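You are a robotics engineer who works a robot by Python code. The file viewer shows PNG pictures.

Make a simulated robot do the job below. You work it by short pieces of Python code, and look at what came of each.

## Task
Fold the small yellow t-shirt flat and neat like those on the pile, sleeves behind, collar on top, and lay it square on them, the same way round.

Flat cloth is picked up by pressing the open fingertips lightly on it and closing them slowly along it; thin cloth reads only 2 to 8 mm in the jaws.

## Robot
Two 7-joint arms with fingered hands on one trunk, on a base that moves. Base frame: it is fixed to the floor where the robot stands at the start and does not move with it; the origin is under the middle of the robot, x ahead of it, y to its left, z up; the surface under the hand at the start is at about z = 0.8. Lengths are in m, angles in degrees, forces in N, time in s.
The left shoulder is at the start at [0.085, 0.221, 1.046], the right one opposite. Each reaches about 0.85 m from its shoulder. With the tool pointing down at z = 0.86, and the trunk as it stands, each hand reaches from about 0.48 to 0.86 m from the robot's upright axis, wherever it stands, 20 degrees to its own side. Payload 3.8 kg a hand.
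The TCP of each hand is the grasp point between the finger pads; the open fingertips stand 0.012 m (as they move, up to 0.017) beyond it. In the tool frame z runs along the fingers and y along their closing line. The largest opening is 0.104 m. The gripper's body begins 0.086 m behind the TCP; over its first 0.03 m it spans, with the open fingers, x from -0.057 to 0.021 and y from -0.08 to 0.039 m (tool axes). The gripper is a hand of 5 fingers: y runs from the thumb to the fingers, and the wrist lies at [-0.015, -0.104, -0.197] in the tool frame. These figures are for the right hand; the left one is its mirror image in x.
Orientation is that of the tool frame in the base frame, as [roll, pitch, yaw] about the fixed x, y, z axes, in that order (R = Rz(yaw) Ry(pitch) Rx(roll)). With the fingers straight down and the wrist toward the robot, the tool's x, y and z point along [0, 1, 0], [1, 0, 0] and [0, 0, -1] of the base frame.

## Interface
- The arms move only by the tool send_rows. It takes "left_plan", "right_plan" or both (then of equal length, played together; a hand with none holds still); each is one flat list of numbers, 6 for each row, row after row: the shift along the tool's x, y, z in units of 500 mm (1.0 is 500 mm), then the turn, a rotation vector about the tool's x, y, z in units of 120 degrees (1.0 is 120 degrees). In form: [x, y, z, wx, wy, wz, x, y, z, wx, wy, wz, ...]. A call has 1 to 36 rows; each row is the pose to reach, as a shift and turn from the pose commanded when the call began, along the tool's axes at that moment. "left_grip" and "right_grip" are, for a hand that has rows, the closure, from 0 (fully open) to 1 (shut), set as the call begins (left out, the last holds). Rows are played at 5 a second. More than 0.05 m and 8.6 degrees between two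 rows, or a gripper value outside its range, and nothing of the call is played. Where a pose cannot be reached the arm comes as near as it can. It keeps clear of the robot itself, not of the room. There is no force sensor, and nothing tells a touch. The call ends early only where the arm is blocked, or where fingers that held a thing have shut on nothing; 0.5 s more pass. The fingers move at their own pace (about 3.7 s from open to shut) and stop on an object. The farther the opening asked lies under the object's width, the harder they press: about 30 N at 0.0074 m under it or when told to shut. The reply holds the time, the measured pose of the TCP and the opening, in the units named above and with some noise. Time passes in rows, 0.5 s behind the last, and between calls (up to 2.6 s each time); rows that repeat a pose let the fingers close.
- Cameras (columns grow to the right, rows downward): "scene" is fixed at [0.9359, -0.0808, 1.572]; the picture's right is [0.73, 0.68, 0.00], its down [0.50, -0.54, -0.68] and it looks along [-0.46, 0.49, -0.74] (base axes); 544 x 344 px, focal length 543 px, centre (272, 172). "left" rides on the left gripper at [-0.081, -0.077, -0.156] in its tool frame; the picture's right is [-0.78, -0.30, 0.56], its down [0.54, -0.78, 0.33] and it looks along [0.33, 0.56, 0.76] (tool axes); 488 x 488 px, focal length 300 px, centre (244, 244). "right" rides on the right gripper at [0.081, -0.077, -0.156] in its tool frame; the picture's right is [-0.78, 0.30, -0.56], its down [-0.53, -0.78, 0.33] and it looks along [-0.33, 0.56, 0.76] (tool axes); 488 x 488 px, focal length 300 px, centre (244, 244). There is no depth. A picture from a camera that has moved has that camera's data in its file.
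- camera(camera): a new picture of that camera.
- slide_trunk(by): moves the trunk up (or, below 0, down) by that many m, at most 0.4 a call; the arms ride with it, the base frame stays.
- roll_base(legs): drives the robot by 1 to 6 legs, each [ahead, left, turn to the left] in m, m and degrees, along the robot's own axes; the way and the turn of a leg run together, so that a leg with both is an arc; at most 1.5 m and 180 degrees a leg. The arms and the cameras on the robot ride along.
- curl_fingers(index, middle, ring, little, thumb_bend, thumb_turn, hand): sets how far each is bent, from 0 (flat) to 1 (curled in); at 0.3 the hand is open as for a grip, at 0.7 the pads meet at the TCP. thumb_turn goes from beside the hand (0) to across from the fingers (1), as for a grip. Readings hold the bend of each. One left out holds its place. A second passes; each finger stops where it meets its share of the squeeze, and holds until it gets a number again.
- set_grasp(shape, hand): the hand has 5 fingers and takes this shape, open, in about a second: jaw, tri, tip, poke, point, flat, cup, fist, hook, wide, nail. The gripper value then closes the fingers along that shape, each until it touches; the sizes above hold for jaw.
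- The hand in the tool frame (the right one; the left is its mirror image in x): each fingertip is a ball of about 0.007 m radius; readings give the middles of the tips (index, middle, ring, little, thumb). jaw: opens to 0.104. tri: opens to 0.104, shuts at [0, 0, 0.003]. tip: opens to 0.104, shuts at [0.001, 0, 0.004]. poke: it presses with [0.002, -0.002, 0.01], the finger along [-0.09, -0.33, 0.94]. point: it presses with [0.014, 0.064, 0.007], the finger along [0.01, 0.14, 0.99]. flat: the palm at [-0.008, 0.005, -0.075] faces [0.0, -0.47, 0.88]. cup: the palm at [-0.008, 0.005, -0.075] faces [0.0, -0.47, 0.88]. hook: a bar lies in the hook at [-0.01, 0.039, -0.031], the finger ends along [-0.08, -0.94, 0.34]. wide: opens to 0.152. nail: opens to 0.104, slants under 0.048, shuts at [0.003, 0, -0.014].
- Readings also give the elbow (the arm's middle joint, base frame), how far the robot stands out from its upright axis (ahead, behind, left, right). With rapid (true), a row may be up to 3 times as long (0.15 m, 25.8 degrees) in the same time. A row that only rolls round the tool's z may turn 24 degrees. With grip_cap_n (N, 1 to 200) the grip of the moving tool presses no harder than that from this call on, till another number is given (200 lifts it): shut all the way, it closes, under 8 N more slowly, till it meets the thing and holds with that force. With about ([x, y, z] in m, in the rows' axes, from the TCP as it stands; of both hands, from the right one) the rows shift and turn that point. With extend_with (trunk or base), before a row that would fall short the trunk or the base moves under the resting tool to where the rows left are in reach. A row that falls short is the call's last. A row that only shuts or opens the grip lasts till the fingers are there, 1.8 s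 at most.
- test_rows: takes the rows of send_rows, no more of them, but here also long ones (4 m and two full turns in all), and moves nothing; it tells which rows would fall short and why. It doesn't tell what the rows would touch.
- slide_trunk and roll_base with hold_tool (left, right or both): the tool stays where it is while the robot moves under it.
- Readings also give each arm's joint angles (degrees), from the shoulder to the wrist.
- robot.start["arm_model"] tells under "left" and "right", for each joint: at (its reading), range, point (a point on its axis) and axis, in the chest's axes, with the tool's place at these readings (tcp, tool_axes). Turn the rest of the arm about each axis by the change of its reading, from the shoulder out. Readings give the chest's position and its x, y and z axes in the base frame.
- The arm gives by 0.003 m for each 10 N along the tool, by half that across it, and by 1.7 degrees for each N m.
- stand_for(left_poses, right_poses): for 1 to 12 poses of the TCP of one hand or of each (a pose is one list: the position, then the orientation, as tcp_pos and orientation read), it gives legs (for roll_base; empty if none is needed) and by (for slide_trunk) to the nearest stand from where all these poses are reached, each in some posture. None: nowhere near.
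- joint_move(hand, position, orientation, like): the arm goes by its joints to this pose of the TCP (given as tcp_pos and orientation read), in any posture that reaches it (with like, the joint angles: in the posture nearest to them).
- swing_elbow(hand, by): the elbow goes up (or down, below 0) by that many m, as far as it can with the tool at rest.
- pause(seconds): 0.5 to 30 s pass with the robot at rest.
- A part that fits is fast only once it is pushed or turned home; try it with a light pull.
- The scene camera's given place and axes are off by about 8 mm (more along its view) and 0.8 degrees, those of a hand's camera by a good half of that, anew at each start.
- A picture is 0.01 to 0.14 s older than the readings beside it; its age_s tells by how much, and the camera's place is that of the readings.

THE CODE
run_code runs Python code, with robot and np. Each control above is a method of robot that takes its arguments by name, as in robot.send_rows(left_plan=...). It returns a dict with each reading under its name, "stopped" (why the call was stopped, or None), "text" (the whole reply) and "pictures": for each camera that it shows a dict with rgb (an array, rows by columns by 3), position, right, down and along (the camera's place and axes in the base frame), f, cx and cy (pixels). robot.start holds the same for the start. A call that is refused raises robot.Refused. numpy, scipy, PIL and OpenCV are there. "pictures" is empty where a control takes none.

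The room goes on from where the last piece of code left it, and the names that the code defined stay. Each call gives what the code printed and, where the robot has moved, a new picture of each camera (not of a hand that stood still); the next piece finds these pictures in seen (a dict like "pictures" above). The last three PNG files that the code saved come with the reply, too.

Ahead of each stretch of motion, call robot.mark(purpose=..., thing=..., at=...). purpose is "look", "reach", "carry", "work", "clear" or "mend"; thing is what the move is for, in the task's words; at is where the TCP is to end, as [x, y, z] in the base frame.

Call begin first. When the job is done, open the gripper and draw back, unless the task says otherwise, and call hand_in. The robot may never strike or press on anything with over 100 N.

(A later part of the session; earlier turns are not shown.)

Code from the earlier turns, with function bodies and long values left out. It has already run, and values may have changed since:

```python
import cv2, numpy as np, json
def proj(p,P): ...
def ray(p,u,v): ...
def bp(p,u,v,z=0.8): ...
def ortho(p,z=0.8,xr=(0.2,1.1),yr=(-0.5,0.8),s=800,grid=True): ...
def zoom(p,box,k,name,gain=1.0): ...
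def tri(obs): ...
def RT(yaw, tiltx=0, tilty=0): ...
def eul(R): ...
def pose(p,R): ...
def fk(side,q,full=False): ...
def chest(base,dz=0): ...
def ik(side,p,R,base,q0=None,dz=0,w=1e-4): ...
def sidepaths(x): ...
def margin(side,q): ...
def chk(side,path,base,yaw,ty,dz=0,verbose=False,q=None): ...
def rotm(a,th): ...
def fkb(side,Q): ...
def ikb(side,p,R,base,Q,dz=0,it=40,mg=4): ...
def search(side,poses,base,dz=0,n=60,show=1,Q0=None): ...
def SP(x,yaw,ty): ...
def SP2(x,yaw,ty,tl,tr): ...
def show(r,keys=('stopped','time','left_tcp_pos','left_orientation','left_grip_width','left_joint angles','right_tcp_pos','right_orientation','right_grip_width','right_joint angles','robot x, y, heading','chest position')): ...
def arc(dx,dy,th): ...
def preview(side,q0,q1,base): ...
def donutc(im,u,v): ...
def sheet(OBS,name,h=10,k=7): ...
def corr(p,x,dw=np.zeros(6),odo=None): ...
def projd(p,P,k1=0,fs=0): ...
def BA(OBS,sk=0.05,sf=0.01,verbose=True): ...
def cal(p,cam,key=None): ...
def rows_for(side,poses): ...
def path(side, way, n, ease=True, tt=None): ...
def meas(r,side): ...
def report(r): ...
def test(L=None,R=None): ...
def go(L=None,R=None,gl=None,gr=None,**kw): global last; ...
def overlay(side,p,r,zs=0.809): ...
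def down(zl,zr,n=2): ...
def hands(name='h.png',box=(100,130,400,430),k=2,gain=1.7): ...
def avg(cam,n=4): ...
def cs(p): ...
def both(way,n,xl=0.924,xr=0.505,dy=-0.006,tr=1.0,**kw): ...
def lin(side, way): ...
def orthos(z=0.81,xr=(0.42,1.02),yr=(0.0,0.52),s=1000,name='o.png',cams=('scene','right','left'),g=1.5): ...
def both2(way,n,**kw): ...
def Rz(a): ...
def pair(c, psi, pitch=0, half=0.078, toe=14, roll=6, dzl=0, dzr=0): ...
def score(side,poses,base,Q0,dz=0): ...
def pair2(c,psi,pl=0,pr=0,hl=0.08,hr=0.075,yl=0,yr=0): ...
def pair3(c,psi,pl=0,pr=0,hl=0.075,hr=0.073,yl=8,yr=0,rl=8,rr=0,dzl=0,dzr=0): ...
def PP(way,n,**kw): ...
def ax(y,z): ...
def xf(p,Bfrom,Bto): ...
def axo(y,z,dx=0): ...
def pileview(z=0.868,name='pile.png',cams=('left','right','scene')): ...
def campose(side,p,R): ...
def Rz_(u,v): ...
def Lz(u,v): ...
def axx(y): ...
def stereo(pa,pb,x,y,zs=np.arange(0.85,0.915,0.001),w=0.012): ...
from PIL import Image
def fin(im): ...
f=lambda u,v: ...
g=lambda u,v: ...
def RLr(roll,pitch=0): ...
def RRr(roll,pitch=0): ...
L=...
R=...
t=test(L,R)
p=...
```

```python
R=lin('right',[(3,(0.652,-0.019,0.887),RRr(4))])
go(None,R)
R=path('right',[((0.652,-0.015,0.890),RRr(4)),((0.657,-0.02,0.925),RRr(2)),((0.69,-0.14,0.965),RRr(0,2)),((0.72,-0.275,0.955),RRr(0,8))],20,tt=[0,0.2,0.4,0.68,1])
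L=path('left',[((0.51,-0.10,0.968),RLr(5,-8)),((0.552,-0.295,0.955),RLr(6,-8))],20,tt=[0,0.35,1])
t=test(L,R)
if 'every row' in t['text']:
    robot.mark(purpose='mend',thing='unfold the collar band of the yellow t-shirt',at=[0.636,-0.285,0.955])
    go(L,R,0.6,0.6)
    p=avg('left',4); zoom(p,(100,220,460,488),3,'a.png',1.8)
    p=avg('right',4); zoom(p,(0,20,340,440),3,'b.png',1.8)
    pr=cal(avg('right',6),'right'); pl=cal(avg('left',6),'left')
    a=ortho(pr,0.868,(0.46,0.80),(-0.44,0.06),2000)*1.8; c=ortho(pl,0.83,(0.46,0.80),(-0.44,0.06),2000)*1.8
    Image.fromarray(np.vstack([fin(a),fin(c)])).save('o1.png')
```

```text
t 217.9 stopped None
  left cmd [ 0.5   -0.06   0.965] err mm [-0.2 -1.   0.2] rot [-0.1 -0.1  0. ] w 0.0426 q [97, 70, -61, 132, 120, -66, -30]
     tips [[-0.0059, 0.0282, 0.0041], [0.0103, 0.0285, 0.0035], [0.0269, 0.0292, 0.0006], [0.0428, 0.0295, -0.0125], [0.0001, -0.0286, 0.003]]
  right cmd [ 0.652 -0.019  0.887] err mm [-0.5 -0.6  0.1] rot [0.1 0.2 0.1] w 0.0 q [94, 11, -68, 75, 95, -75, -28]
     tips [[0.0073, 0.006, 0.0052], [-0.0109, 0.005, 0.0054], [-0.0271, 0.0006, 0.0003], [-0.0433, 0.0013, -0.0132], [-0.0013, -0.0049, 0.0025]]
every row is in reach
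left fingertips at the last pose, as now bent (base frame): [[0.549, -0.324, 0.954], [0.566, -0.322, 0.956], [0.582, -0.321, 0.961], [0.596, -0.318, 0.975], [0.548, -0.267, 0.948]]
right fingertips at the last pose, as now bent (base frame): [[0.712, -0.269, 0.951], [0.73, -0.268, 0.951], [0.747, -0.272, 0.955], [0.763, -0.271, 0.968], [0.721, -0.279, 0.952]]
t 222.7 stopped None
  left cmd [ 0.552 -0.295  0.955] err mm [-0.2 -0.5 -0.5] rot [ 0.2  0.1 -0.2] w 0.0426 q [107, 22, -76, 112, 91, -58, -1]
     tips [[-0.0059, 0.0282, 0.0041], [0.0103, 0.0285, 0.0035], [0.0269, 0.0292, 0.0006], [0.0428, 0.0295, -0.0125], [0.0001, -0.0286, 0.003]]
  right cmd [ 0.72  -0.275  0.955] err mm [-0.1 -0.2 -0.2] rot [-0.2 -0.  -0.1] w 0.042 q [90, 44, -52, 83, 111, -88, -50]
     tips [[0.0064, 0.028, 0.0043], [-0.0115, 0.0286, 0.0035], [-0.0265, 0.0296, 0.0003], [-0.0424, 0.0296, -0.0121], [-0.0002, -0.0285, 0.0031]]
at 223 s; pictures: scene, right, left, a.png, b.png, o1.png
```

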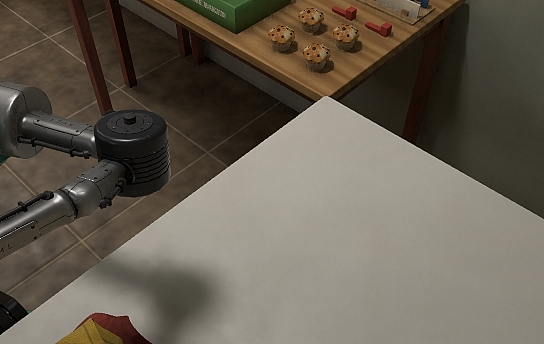

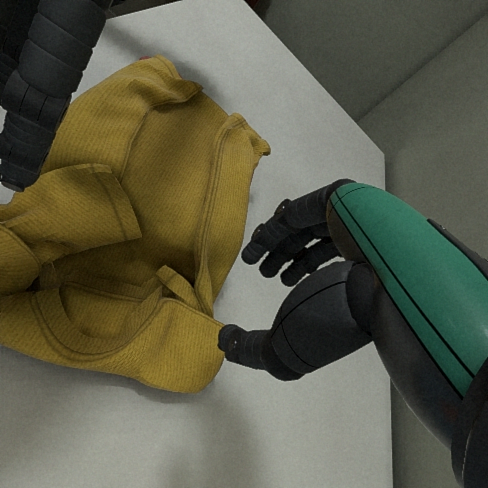

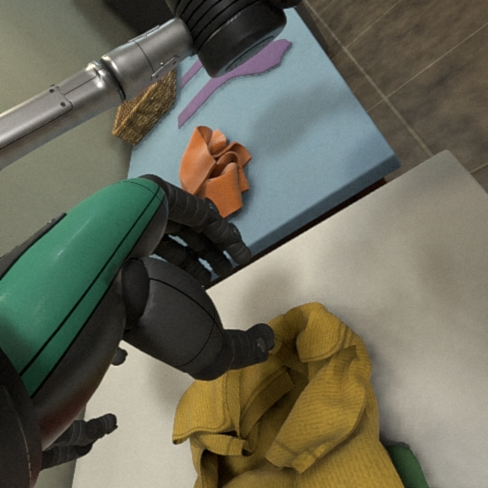

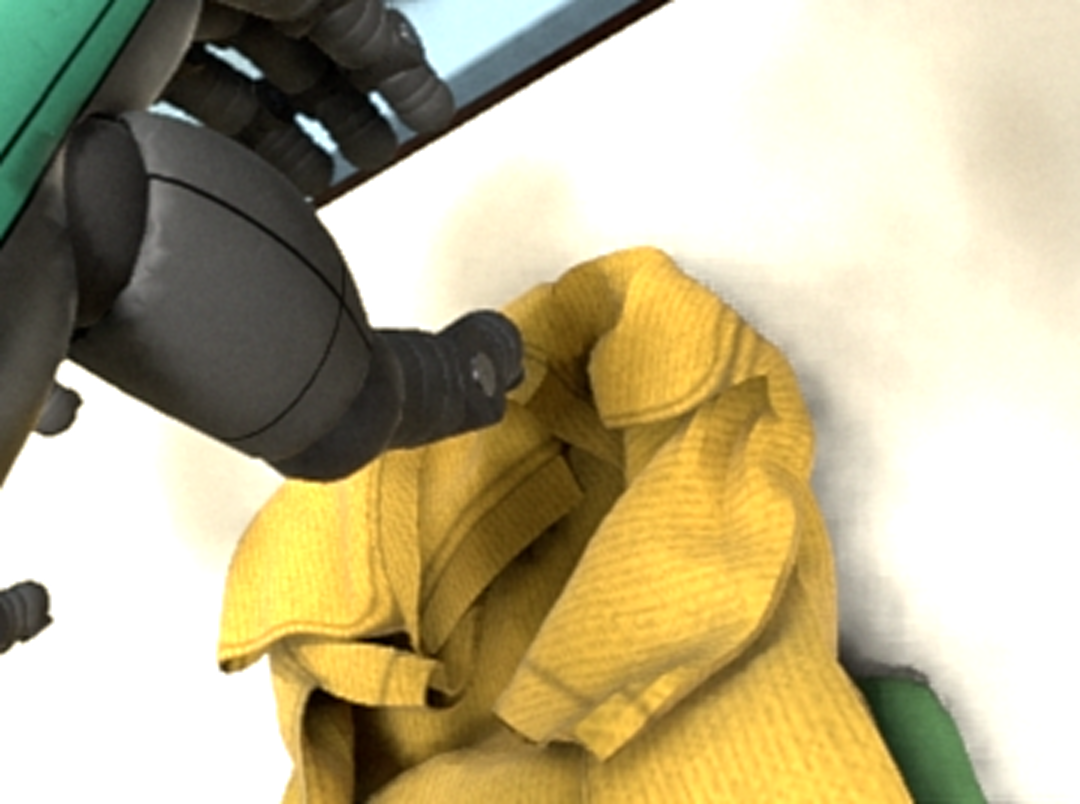

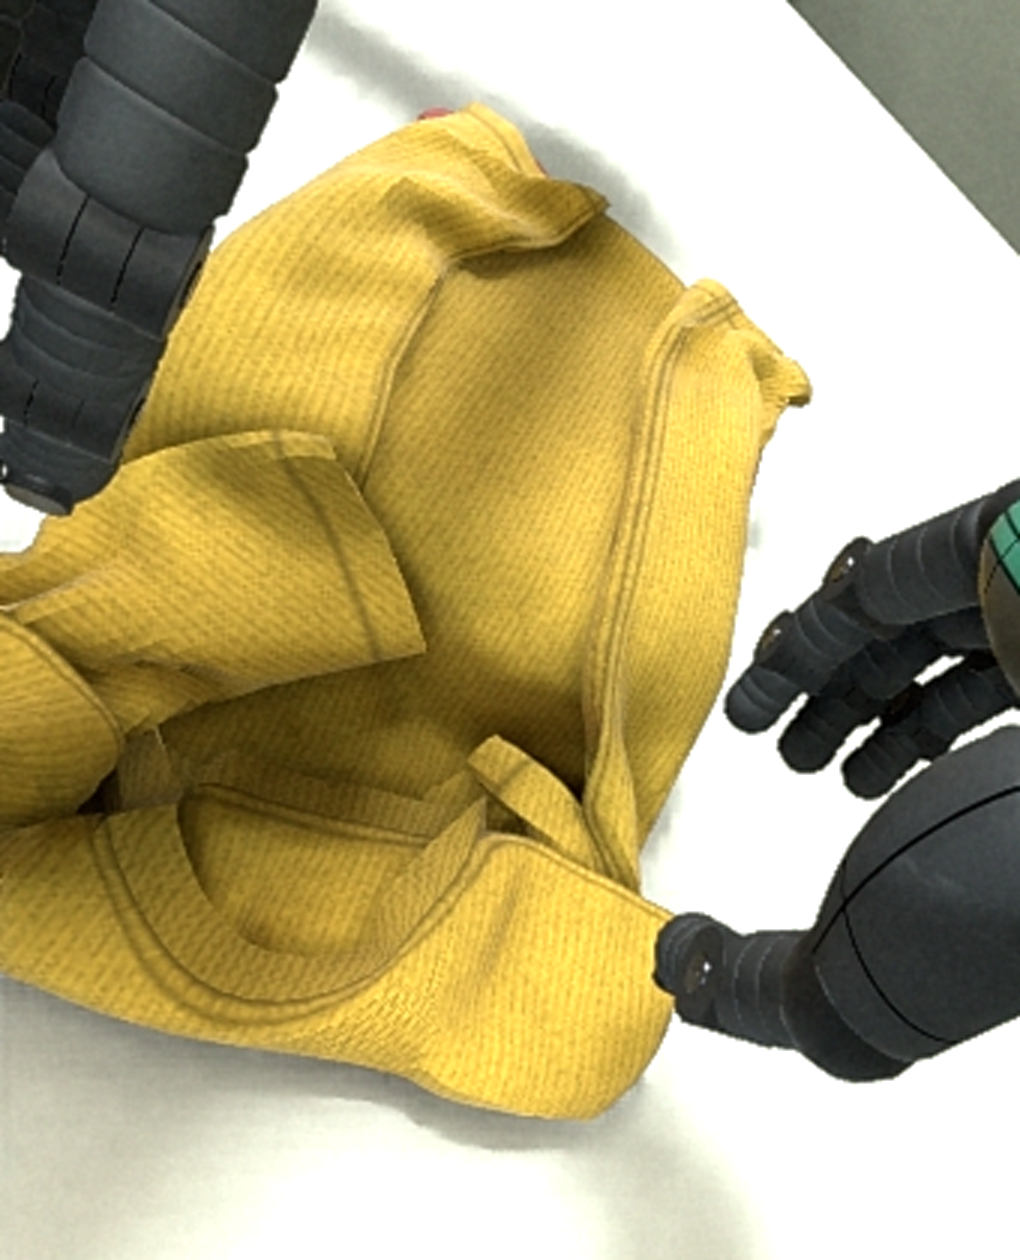

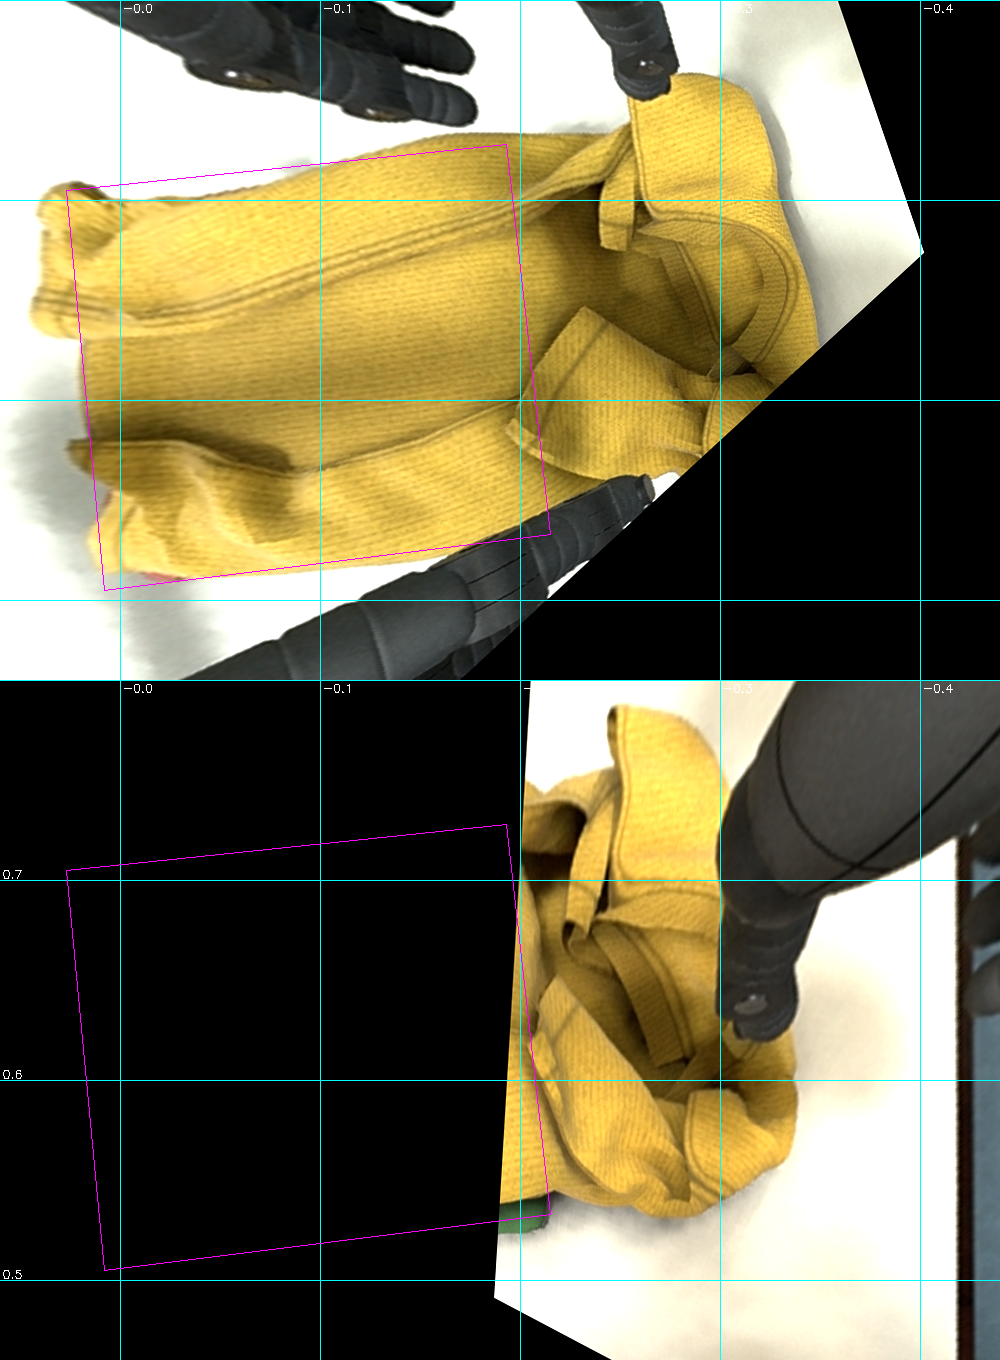

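```python
f=lambda u,v:(100+u/3,220+v/3); g=lambda u,v:(u/3,20+v/3)
for nm,a,b in [('far corner',(222,660),(674,918)),('far seam/collar',(388,622),(490,838)),('far collar tip',(415,640),(484,800)),('near band inner',(608,422),(122,745)),('near cuff top',(497,712),(424,652)),('near cuff low',(603,758),(333,440)),('far cuff a',(435,665),(468,765)),('far cuff b',(428,705),(497,737)),('back collar near',(563,447),(203,787))]:
    print(nm,tri([(pl,*f(*a)),(pr,*g(*b))]))
pl8=avg('left',10); pr8=avg('right',10)
zoom(pl8,(160,290,400,488),5,'a.png',1.9); zoom(pr8,(0,150,250,410),4.5,'b.png',1.9)
```

```text
far corner (array([ 0.7607, -0.2445,  0.8488]), [array([-0.8,  0.8]), array([-1. ,  0.4])])
far seam/collar (array([ 0.6997, -0.2468,  0.8247]), [array([-0.9,  1.2]), array([-1.5,  0.5])])
far collar tip (array([ 0.69  , -0.2386,  0.8244]), [array([-2.2,  3. ]), array([-3.4,  1.1])])
near band inner (array([ 0.6001, -0.2861,  0.8204]), [array([-1.6,  3.2]), array([-4.9,  0.8])])
near cuff top (array([ 0.6457, -0.2156,  0.8393]), [array([-1.7,  2.5]), array([-2.4,  0.7])])
near cuff low (array([ 0.5881, -0.2027,  0.877 ]), [array([-2.8,  4.7]), array([-4. ,  0.7])])
far cuff a (array([ 0.6798, -0.2311,  0.8255]), [array([-1.4,  2. ]), array([-2.1,  0.7])])
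far cuff b (array([ 0.6811, -0.22  ,  0.8305]), [array([-2.2,  3. ]), array([-3.1,  1. ])])
back collar near (array([ 0.6218, -0.2833,  0.8174]), [array([-2.2,  4. ]), array([-6. ,  1.2])])
at 223 s; pictures: a.png, b.png
```

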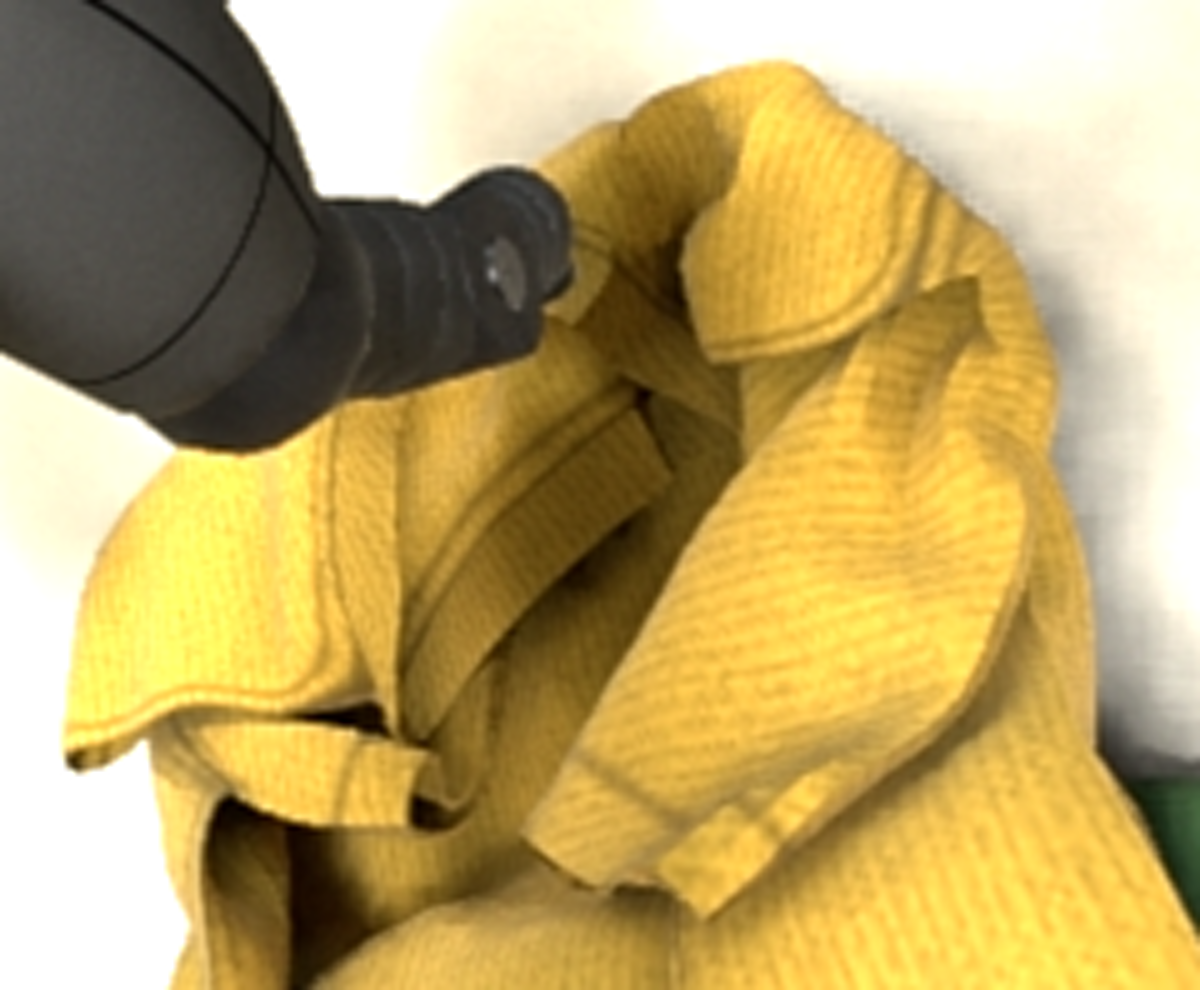

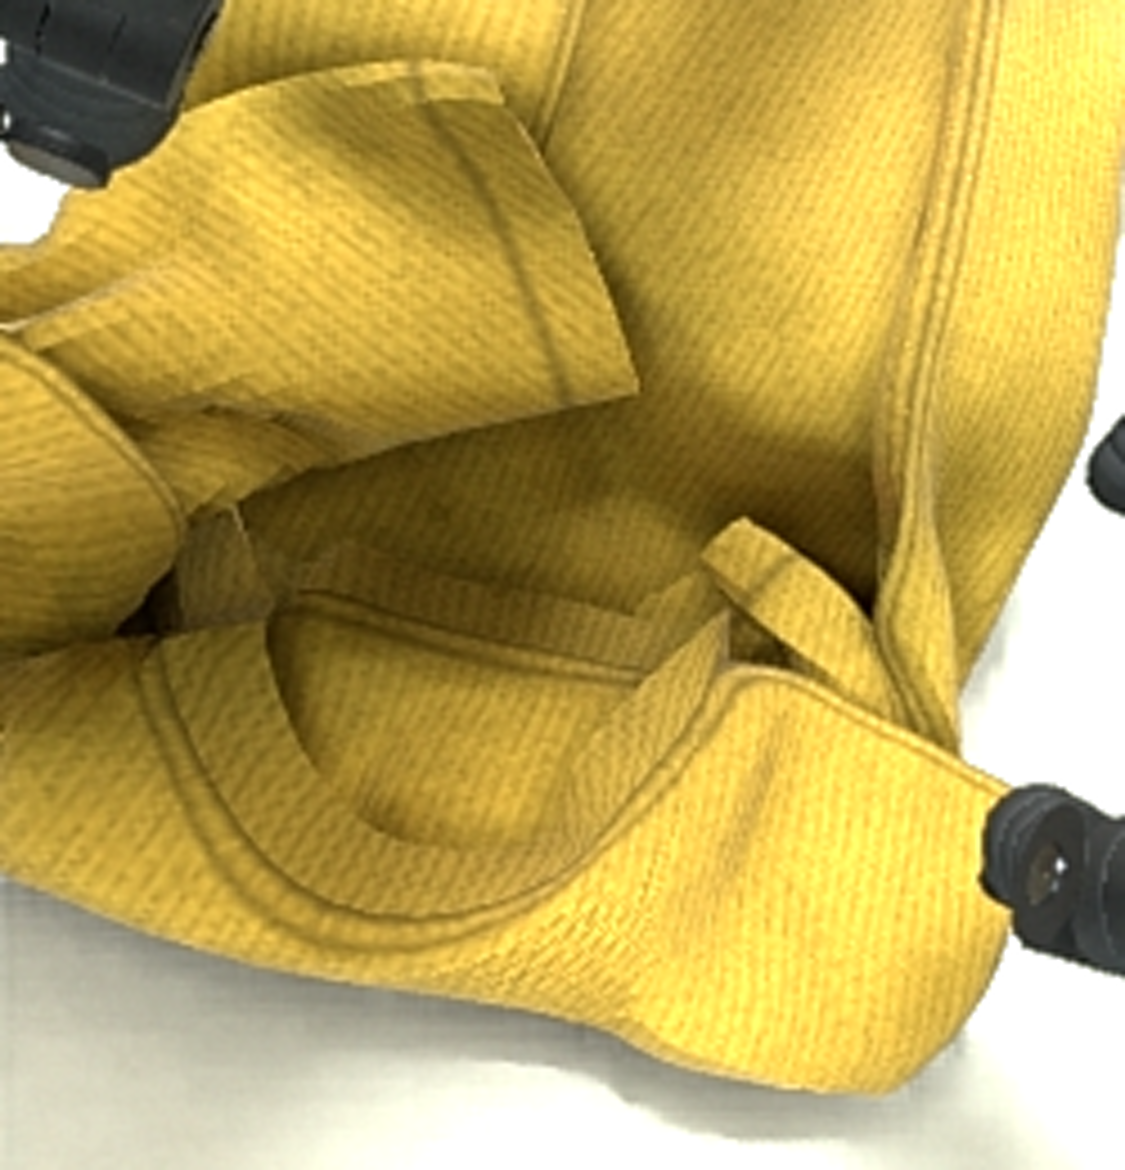

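```python
for nm,a,b in [('near seam mid',(860,305),(60,360)),('near seam in',(760,352),(160,470))]:
    print(nm,tri([(pl,160+a[0]/5,290+a[1]/5),(pr,b[0]/4.5,150+b[1]/4.5)]))
pL=np.array([0.572,-0.311,0.838]); pRr=np.array([0.733,-0.274,0.839])
L=path('left',[(pL+[-0.003,0,0.04],RLr(6,-2)),(pL,RLr(6,0))],9)
R=path('right',[(pRr+[-0.003,0,0.04],RRr(0,8)),(pRr,RRr(0,8))],9)
t=test(L,R)
if 'every row' in t['text']:
    go(L,R,0.72,0.68)
    p=avg('left',4); zoom(p,(60,200,380,488),3.5,'a.png',1.8)
    p=avg('right',4); zoom(p,(0,140,340,420),3.2,'b.png',1.8)
```

```text
near seam mid (array([ 0.565, -0.28 ,  0.832]), [array([-3.4,  7.3]), array([-11.3,   0.7])])
near seam in (array([ 0.5892, -0.2816,  0.8241]), [array([-2.3,  4.7]), array([-7.2,  0.9])])
every row is in reach
left fingertips at the last pose, as now bent (base frame): [[0.57, -0.34, 0.833], [0.586, -0.338, 0.835], [0.602, -0.337, 0.84], [0.616, -0.336, 0.854], [0.568, -0.283, 0.835]]
right fingertips at the last pose, as now bent (base frame): [[0.723, -0.247, 0.839], [0.74, -0.245, 0.839], [0.756, -0.242, 0.843], [0.771, -0.241, 0.855], [0.736, -0.302, 0.832]]
t 224.9 stopped None
  left cmd [ 0.572 -0.311  0.838] err mm [-0.5 -0.5 -0.1] rot [ 0.  -0.1 -0.2] w 0.0297 q [101, 15, -88, 104, 81, -55, -2]
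     tips [[-0.0059, 0.0212, 0.0041], [0.0112, 0.0225, 0.0042], [0.0271, 0.0229, 0.001], [0.0427, 0.0237, -0.0123], [0.0, -0.0232, 0.0028]]
  right cmd [ 0.733 -0.274  0.839] err mm [-0.2 -0.5  0. ] rot [-0.2 -0.  -0.1] w 0.0325 q [79, 44, -54, 81, 107, -79, -60]
     tips [[0.0058, 0.0241, 0.004], [-0.0109, 0.0238, 0.0037], [-0.0265, 0.0237, -0.0001], [-0.0422, 0.0272, -0.0119], [-0.0005, -0.0247, 0.0032]]
at 225 s; pictures: scene, right, left, a.png, b.png
```

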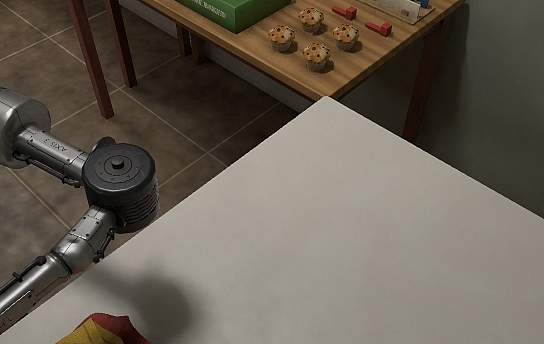

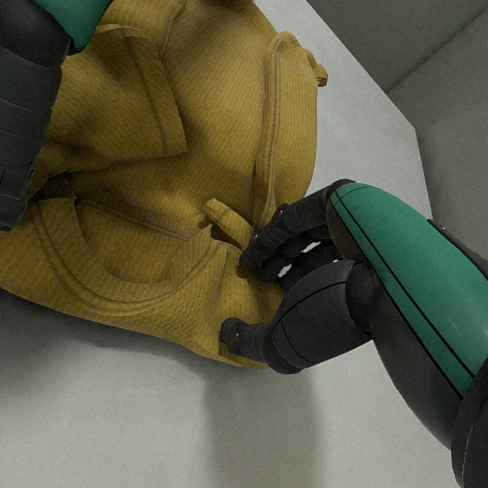

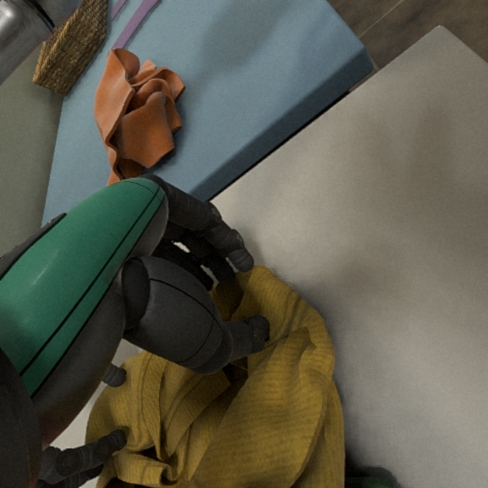

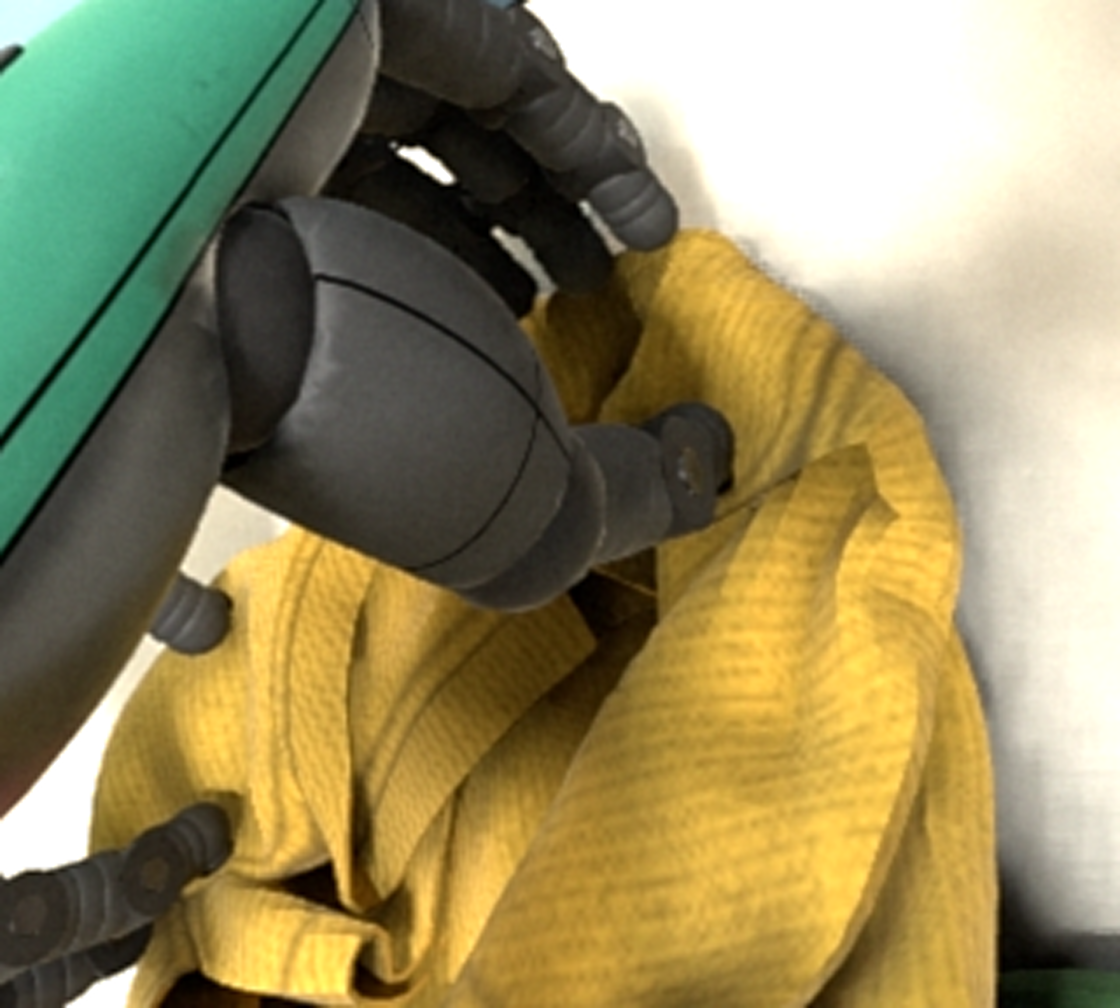

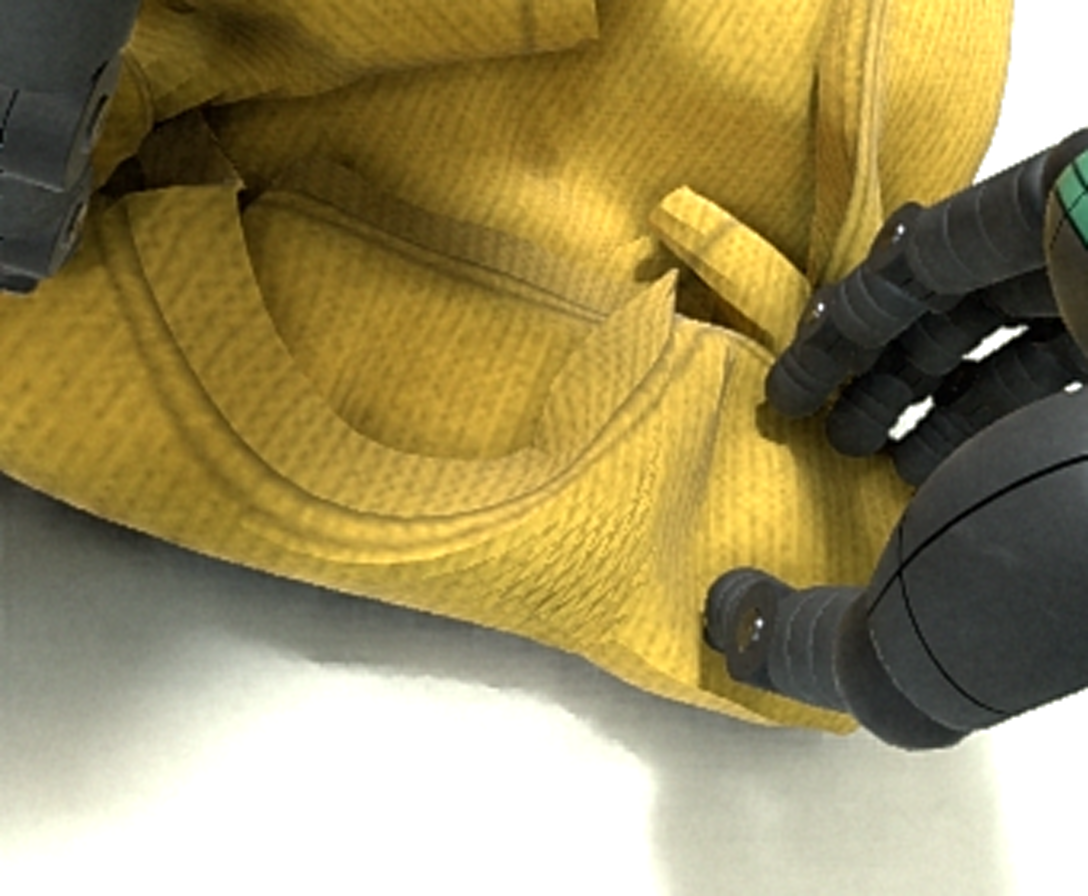

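```python
L=lin('left',[(2,pL+[0,0.005,-0.004],RLr(6,0)),(4,pL+[-0.001,0.016,-0.005],RLr(6,0)),(1,pL+[-0.001,0.016,-0.004],RLr(6,0)),(6,(0.563,-0.325,0.872),RLr(6,2))])
R=lin('right',[(2,pRr+[0,0.003,-0.007],RRr(0,4)),(4,pRr+[-0.001,0.012,-0.008],RRr(0,4)),(1,pRr+[-0.001,0.012,-0.007],RRr(0,4)),(6,(0.738,-0.30,0.876),RRr(0,10))])
t=test(L,R)
if 'every row' in t['text']:
    go(L,R,1.0,1.0)
    p=avg('left',4); zoom(p,(60,200,400,488),3.3,'a.png',1.8)
    p=avg('right',4); zoom(p,(0,60,340,420),3,'b.png',1.8)
```

```text
every row is in reach
left fingertips at the last pose, as now bent (base frame): [[0.56, -0.348, 0.866], [0.577, -0.346, 0.868], [0.592, -0.345, 0.873], [0.607, -0.345, 0.887], [0.56, -0.303, 0.87]]
right fingertips at the last pose, as now bent (base frame): [[0.729, -0.277, 0.876], [0.746, -0.274, 0.876], [0.762, -0.273, 0.88], [0.777, -0.27, 0.893], [0.741, -0.324, 0.869]]
t 228.0 stopped None
  left cmd [ 0.563 -0.325  0.872] err mm [-0.5 -0.5  0.1] rot [-0.1 -0.  -0.2] w 0.0 q [105, 11, -85, 103, 85, -59, 0]
     tips [[-0.0063, 0.0041, 0.0053], [0.0116, 0.0016, 0.0038], [0.027, 0.003, -0.0003], [0.0431, 0.0048, -0.0126], [0.0008, -0.0038, 0.0024]]
  right cmd [ 0.738 -0.3    0.876] err mm [-0.2 -0.3 -0.1] rot [-0.   0.2 -0.1] w 0.0 q [80, 46, -51, 79, 111, -84, -61]
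     tips [[0.007, 0.005, 0.0049], [-0.0122, 0.0048, 0.0043], [-0.0279, -0.0006, 0.0007], [-0.0436, 0.002, -0.0122], [-0.0009, -0.0048, 0.0038]]
at 228 s; pictures: scene, right, left, a.png, b.png
```

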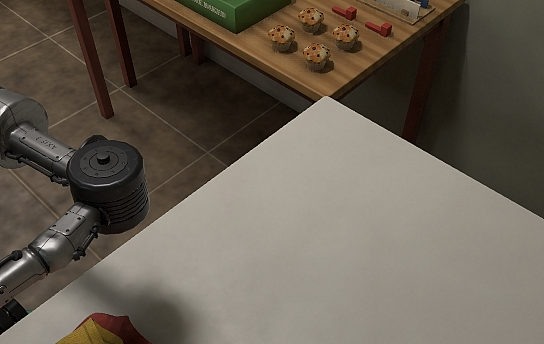

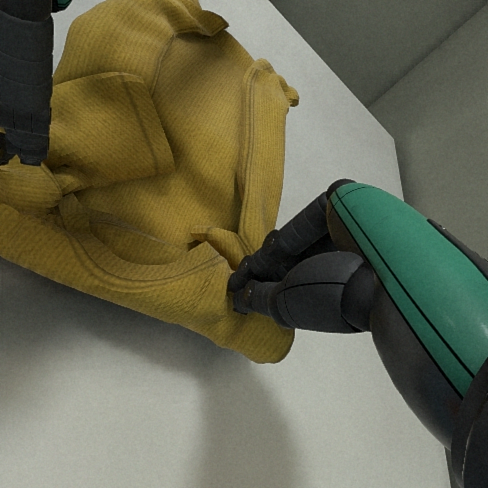

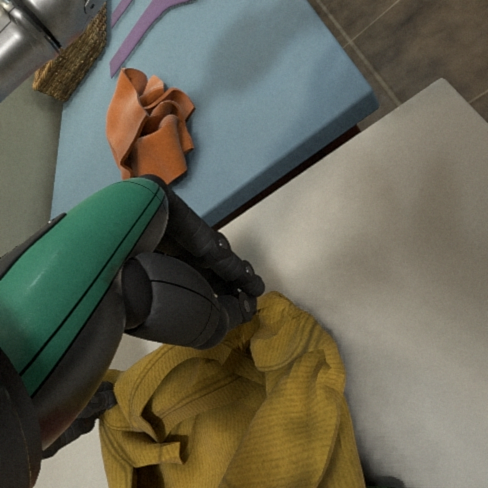

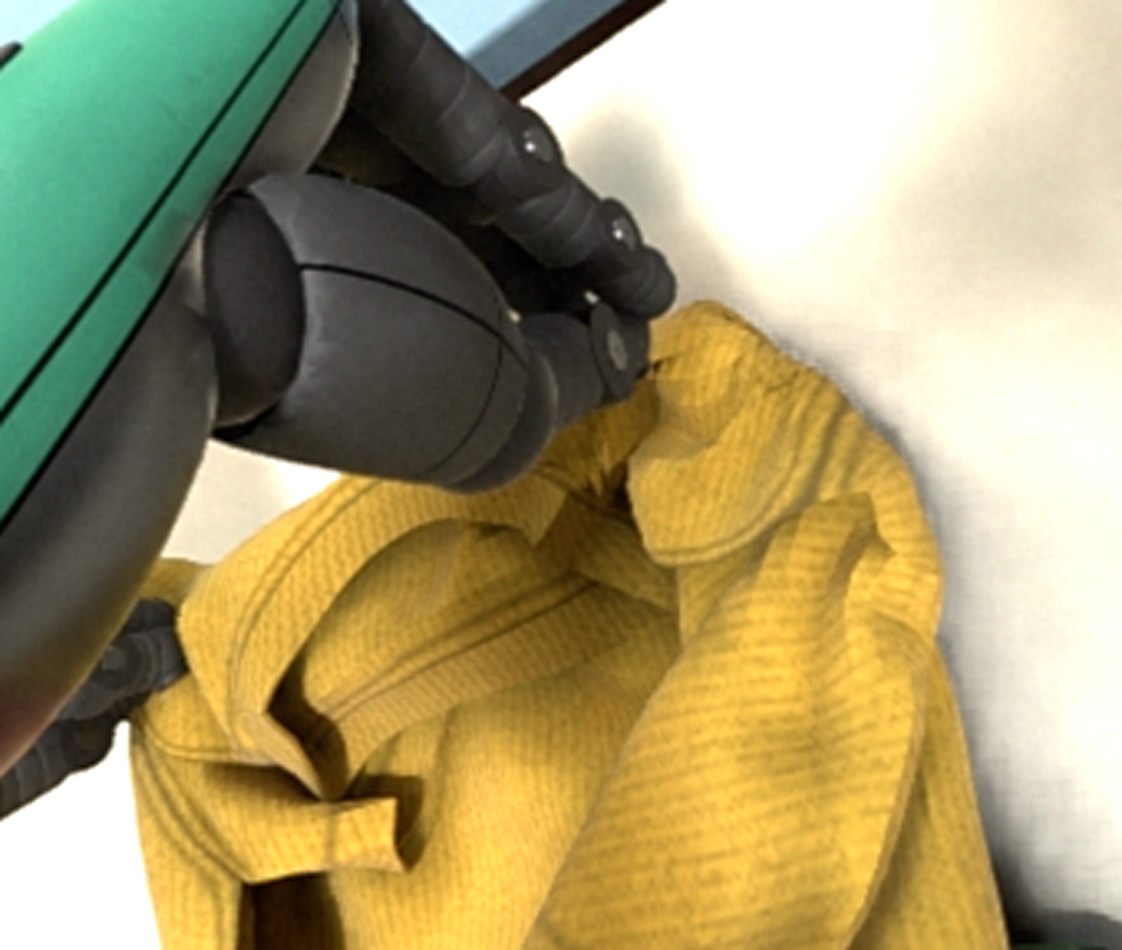

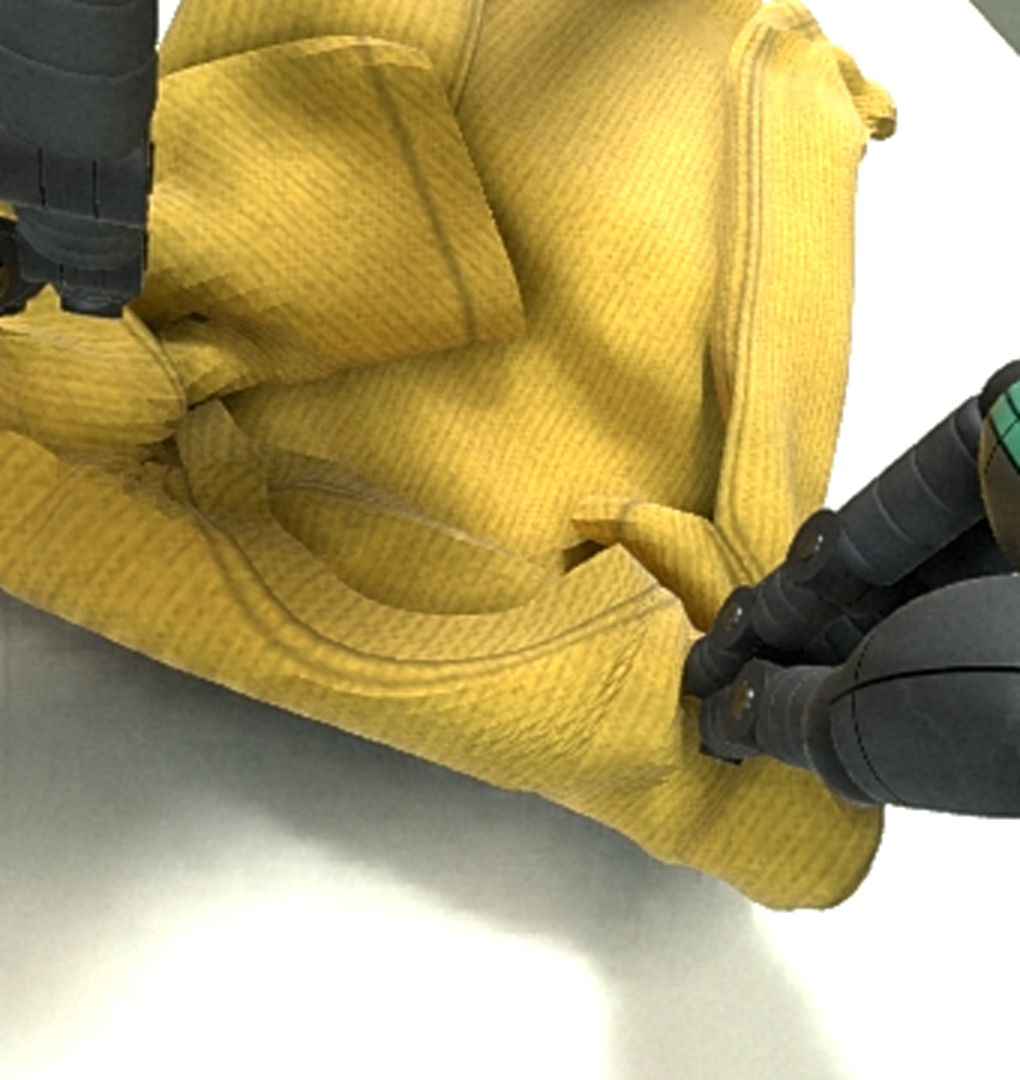

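```python
L=path('left',[((0.574,-0.283,0.858),RLr(6,-4)),((0.577,-0.276,0.829),RLr(6,-6)),((0.563,-0.33,0.826),RLr(6,-2)),((0.548,-0.385,0.820),RLr(6,4))],18,tt=[0,0.2,0.38,0.7,1])
R=path('right',[((0.740,-0.31,0.88),RRr(0,11)),((0.742,-0.325,0.882),RRr(0,13)),((0.744,-0.365,0.866),RRr(0,18)),((0.745,-0.388,0.828),RRr(0,22))],18,tt=[0,0.2,0.38,0.7,1])
t=test(L,R)
if 'every row' in t['text']:
    go(L,R)
    p=avg('left',4); zoom(p,(60,200,400,488),3.3,'a.png',1.8)
    p=avg('right',4); zoom(p,(0,20,340,380),3,'b.png',1.8)
```

```text
every row is in reach
left fingertips at the last pose, as now bent (base frame): [[0.541, -0.388, 0.815], [0.56, -0.388, 0.817], [0.575, -0.385, 0.822], [0.59, -0.387, 0.836], [0.549, -0.379, 0.818]]
right fingertips at the last pose, as now bent (base frame): [[0.737, -0.382, 0.825], [0.756, -0.38, 0.825], [0.773, -0.384, 0.827], [0.788, -0.385, 0.84], [0.746, -0.39, 0.823]]
t 232.4 stopped None
  left cmd [ 0.548 -0.385  0.82 ] err mm [-0.5 -1.1 -0.3] rot [ 0.2 -0.1 -0.1] w 0.0 q [102, -1, -90, 94, 78, -58, 5]
     tips [[-0.0068, -0.0032, 0.0028], [0.0131, 0.0046, 0.0056], [0.0273, -0.0011, -0.0002], [0.0433, 0.0018, -0.0122], [0.0027, 0.0027, 0.0015]]
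  right cmd [ 0.745 -0.388  0.828] err mm [-0.  -0.7  0.5] rot [ 0.2 -0.1 -0.1] w 0.0 q [70, 52, -44, 67, 123, -88, -82]
     tips [[0.007, 0.005, 0.0049], [-0.0122, 0.0048, 0.0043], [-0.0279, -0.0006, 0.0007], [-0.0436, 0.002, -0.0122], [-0.0009, -0.0048, 0.0038]]
at 233 s; pictures: scene, right, left, a.png, b.png
```

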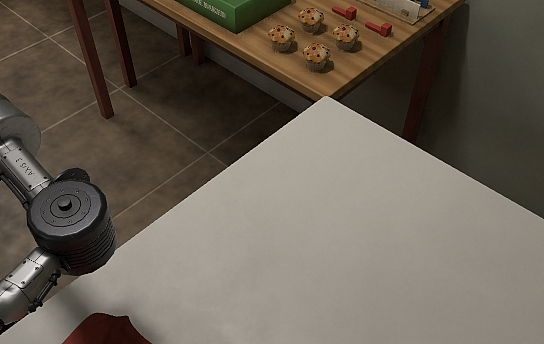

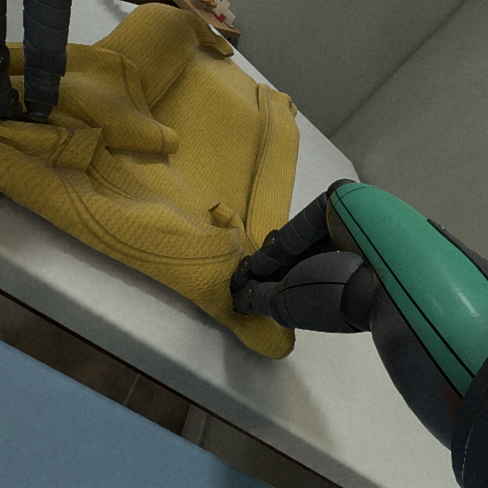

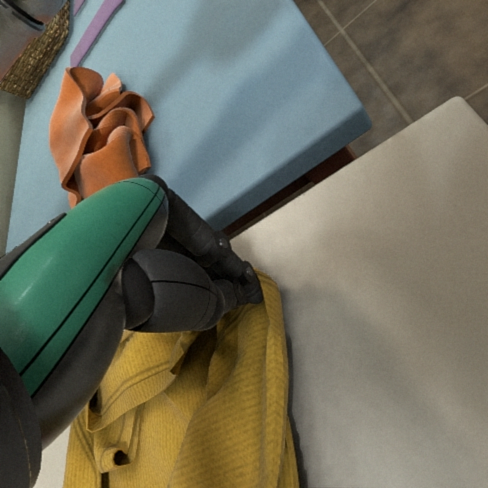

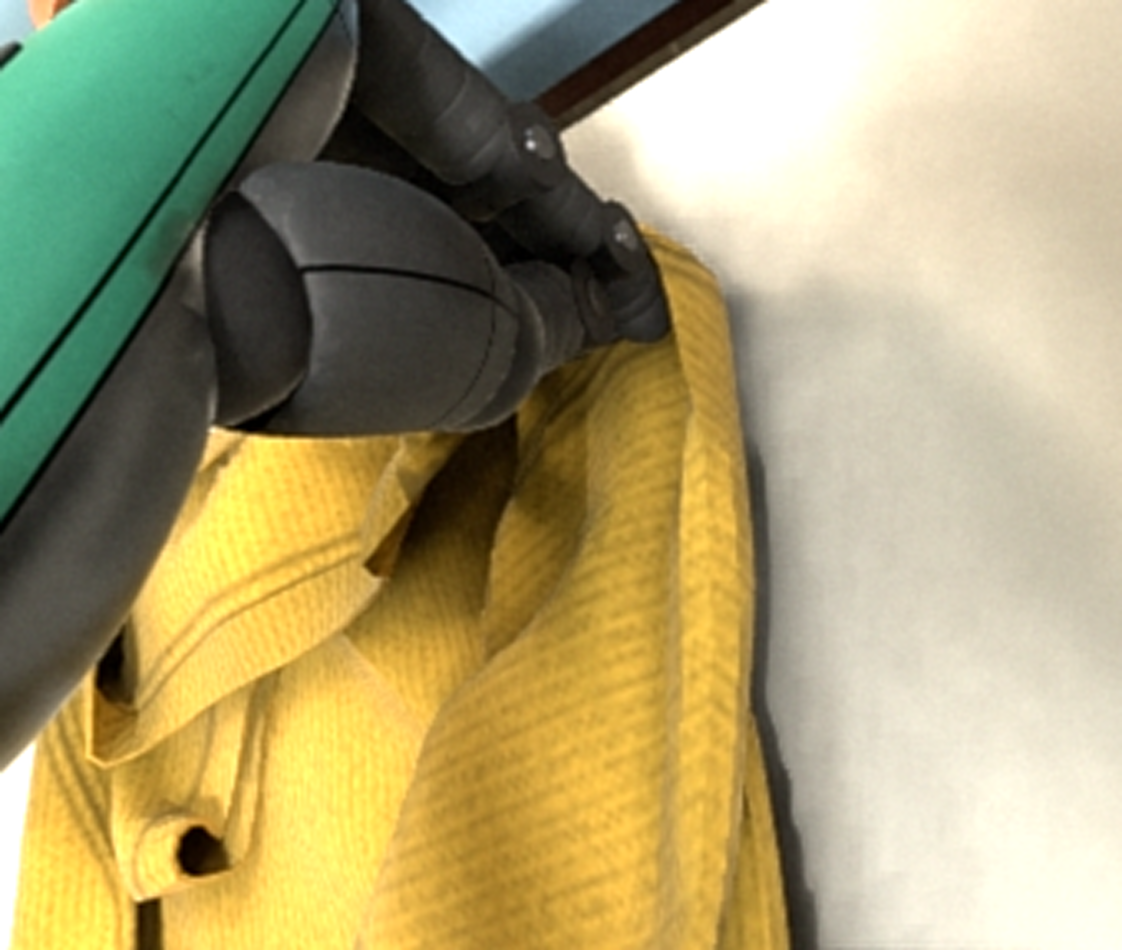

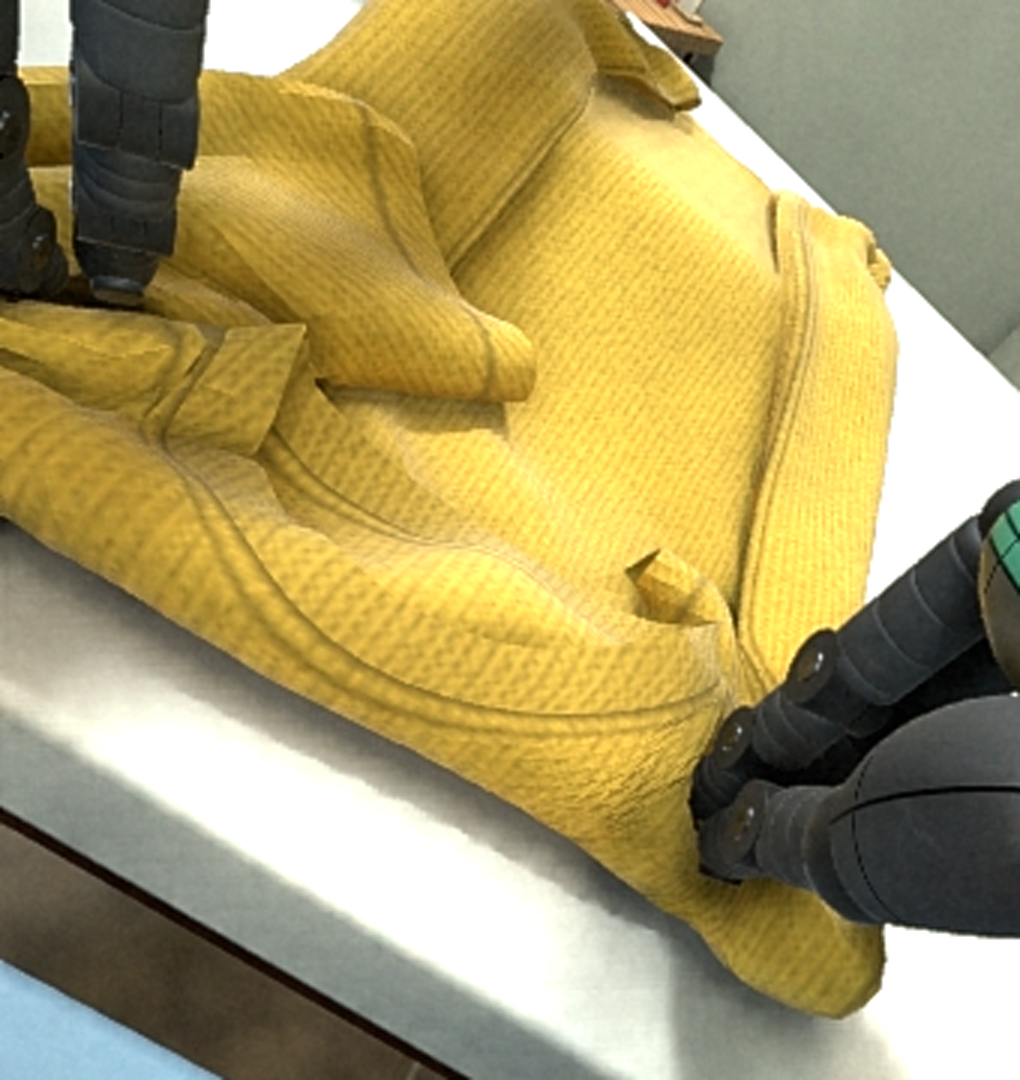

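```python
L=path('left',[((0.548,-0.385,0.826),RLr(6,4)),((0.548,-0.375,0.875),RLr(6,2)),((0.543,-0.25,0.95),RLr(6,-4)),((0.535,-0.125,0.945),RLr(6,-4))],20,tt=[0,0.18,0.38,0.7,1])
R=path('right',[((0.745,-0.388,0.832),RRr(0,22)),((0.742,-0.378,0.88),RRr(0,19)),((0.715,-0.25,0.95),RRr(0,6)),((0.685,-0.11,0.945),RRr(0,0))],20,tt=[0,0.18,0.38,0.7,1])
t=test(L,R)
if 'every row' in t['text']:
    robot.mark(purpose='mend',thing='the hem of the yellow t-shirt, to take it to the free table and refold it',at=[0.61,-0.118,0.945])
    go(L,R,0.48,0.48)
    p=avg('left',4); zoom(p,(60,100,440,488),2.6,'a.png',1.8)
    p=avg('right',4); zoom(p,(0,60,340,488),2.6,'b.png',1.8)
    pileview(0.872,cams=('left','right'))
```

```text
every row is in reach
left fingertips at the last pose, as now bent (base frame): [[0.529, -0.124, 0.942], [0.549, -0.128, 0.941], [0.561, -0.121, 0.948], [0.576, -0.121, 0.961], [0.538, -0.128, 0.944]]
right fingertips at the last pose, as now bent (base frame): [[0.677, -0.106, 0.94], [0.696, -0.104, 0.94], [0.712, -0.107, 0.944], [0.727, -0.103, 0.957], [0.686, -0.114, 0.941]]
t 238.0 stopped None
  left cmd [ 0.535 -0.125  0.945] err mm [-0.8 -1.2 -0.1] rot [-0.3  0.  -0.1] w 0.0543 q [98, 52, -66, 127, 104, -66, -19]
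     tips [[-0.0054, 0.0351, 0.0034], [0.0119, 0.0339, 0.0043], [0.0288, 0.035, -0.0005], [0.0423, 0.0371, -0.0118], [0.0005, -0.0349, 0.0028]]
  right cmd [ 0.685 -0.11   0.945] err mm [-0.1  0.3  0.3] rot [-0.   0.1 -0.1] w 0.0543 q [97, 23, -61, 81, 98, -82, -32]
     tips [[0.0061, 0.0343, 0.0041], [-0.0108, 0.0344, 0.0034], [-0.0274, 0.0347, -0.0005], [-0.0425, 0.0368, -0.0115], [-0.0002, -0.0351, 0.0031]]
at 238 s; pictures: scene, right, left, a.png, b.png, pile.png
```

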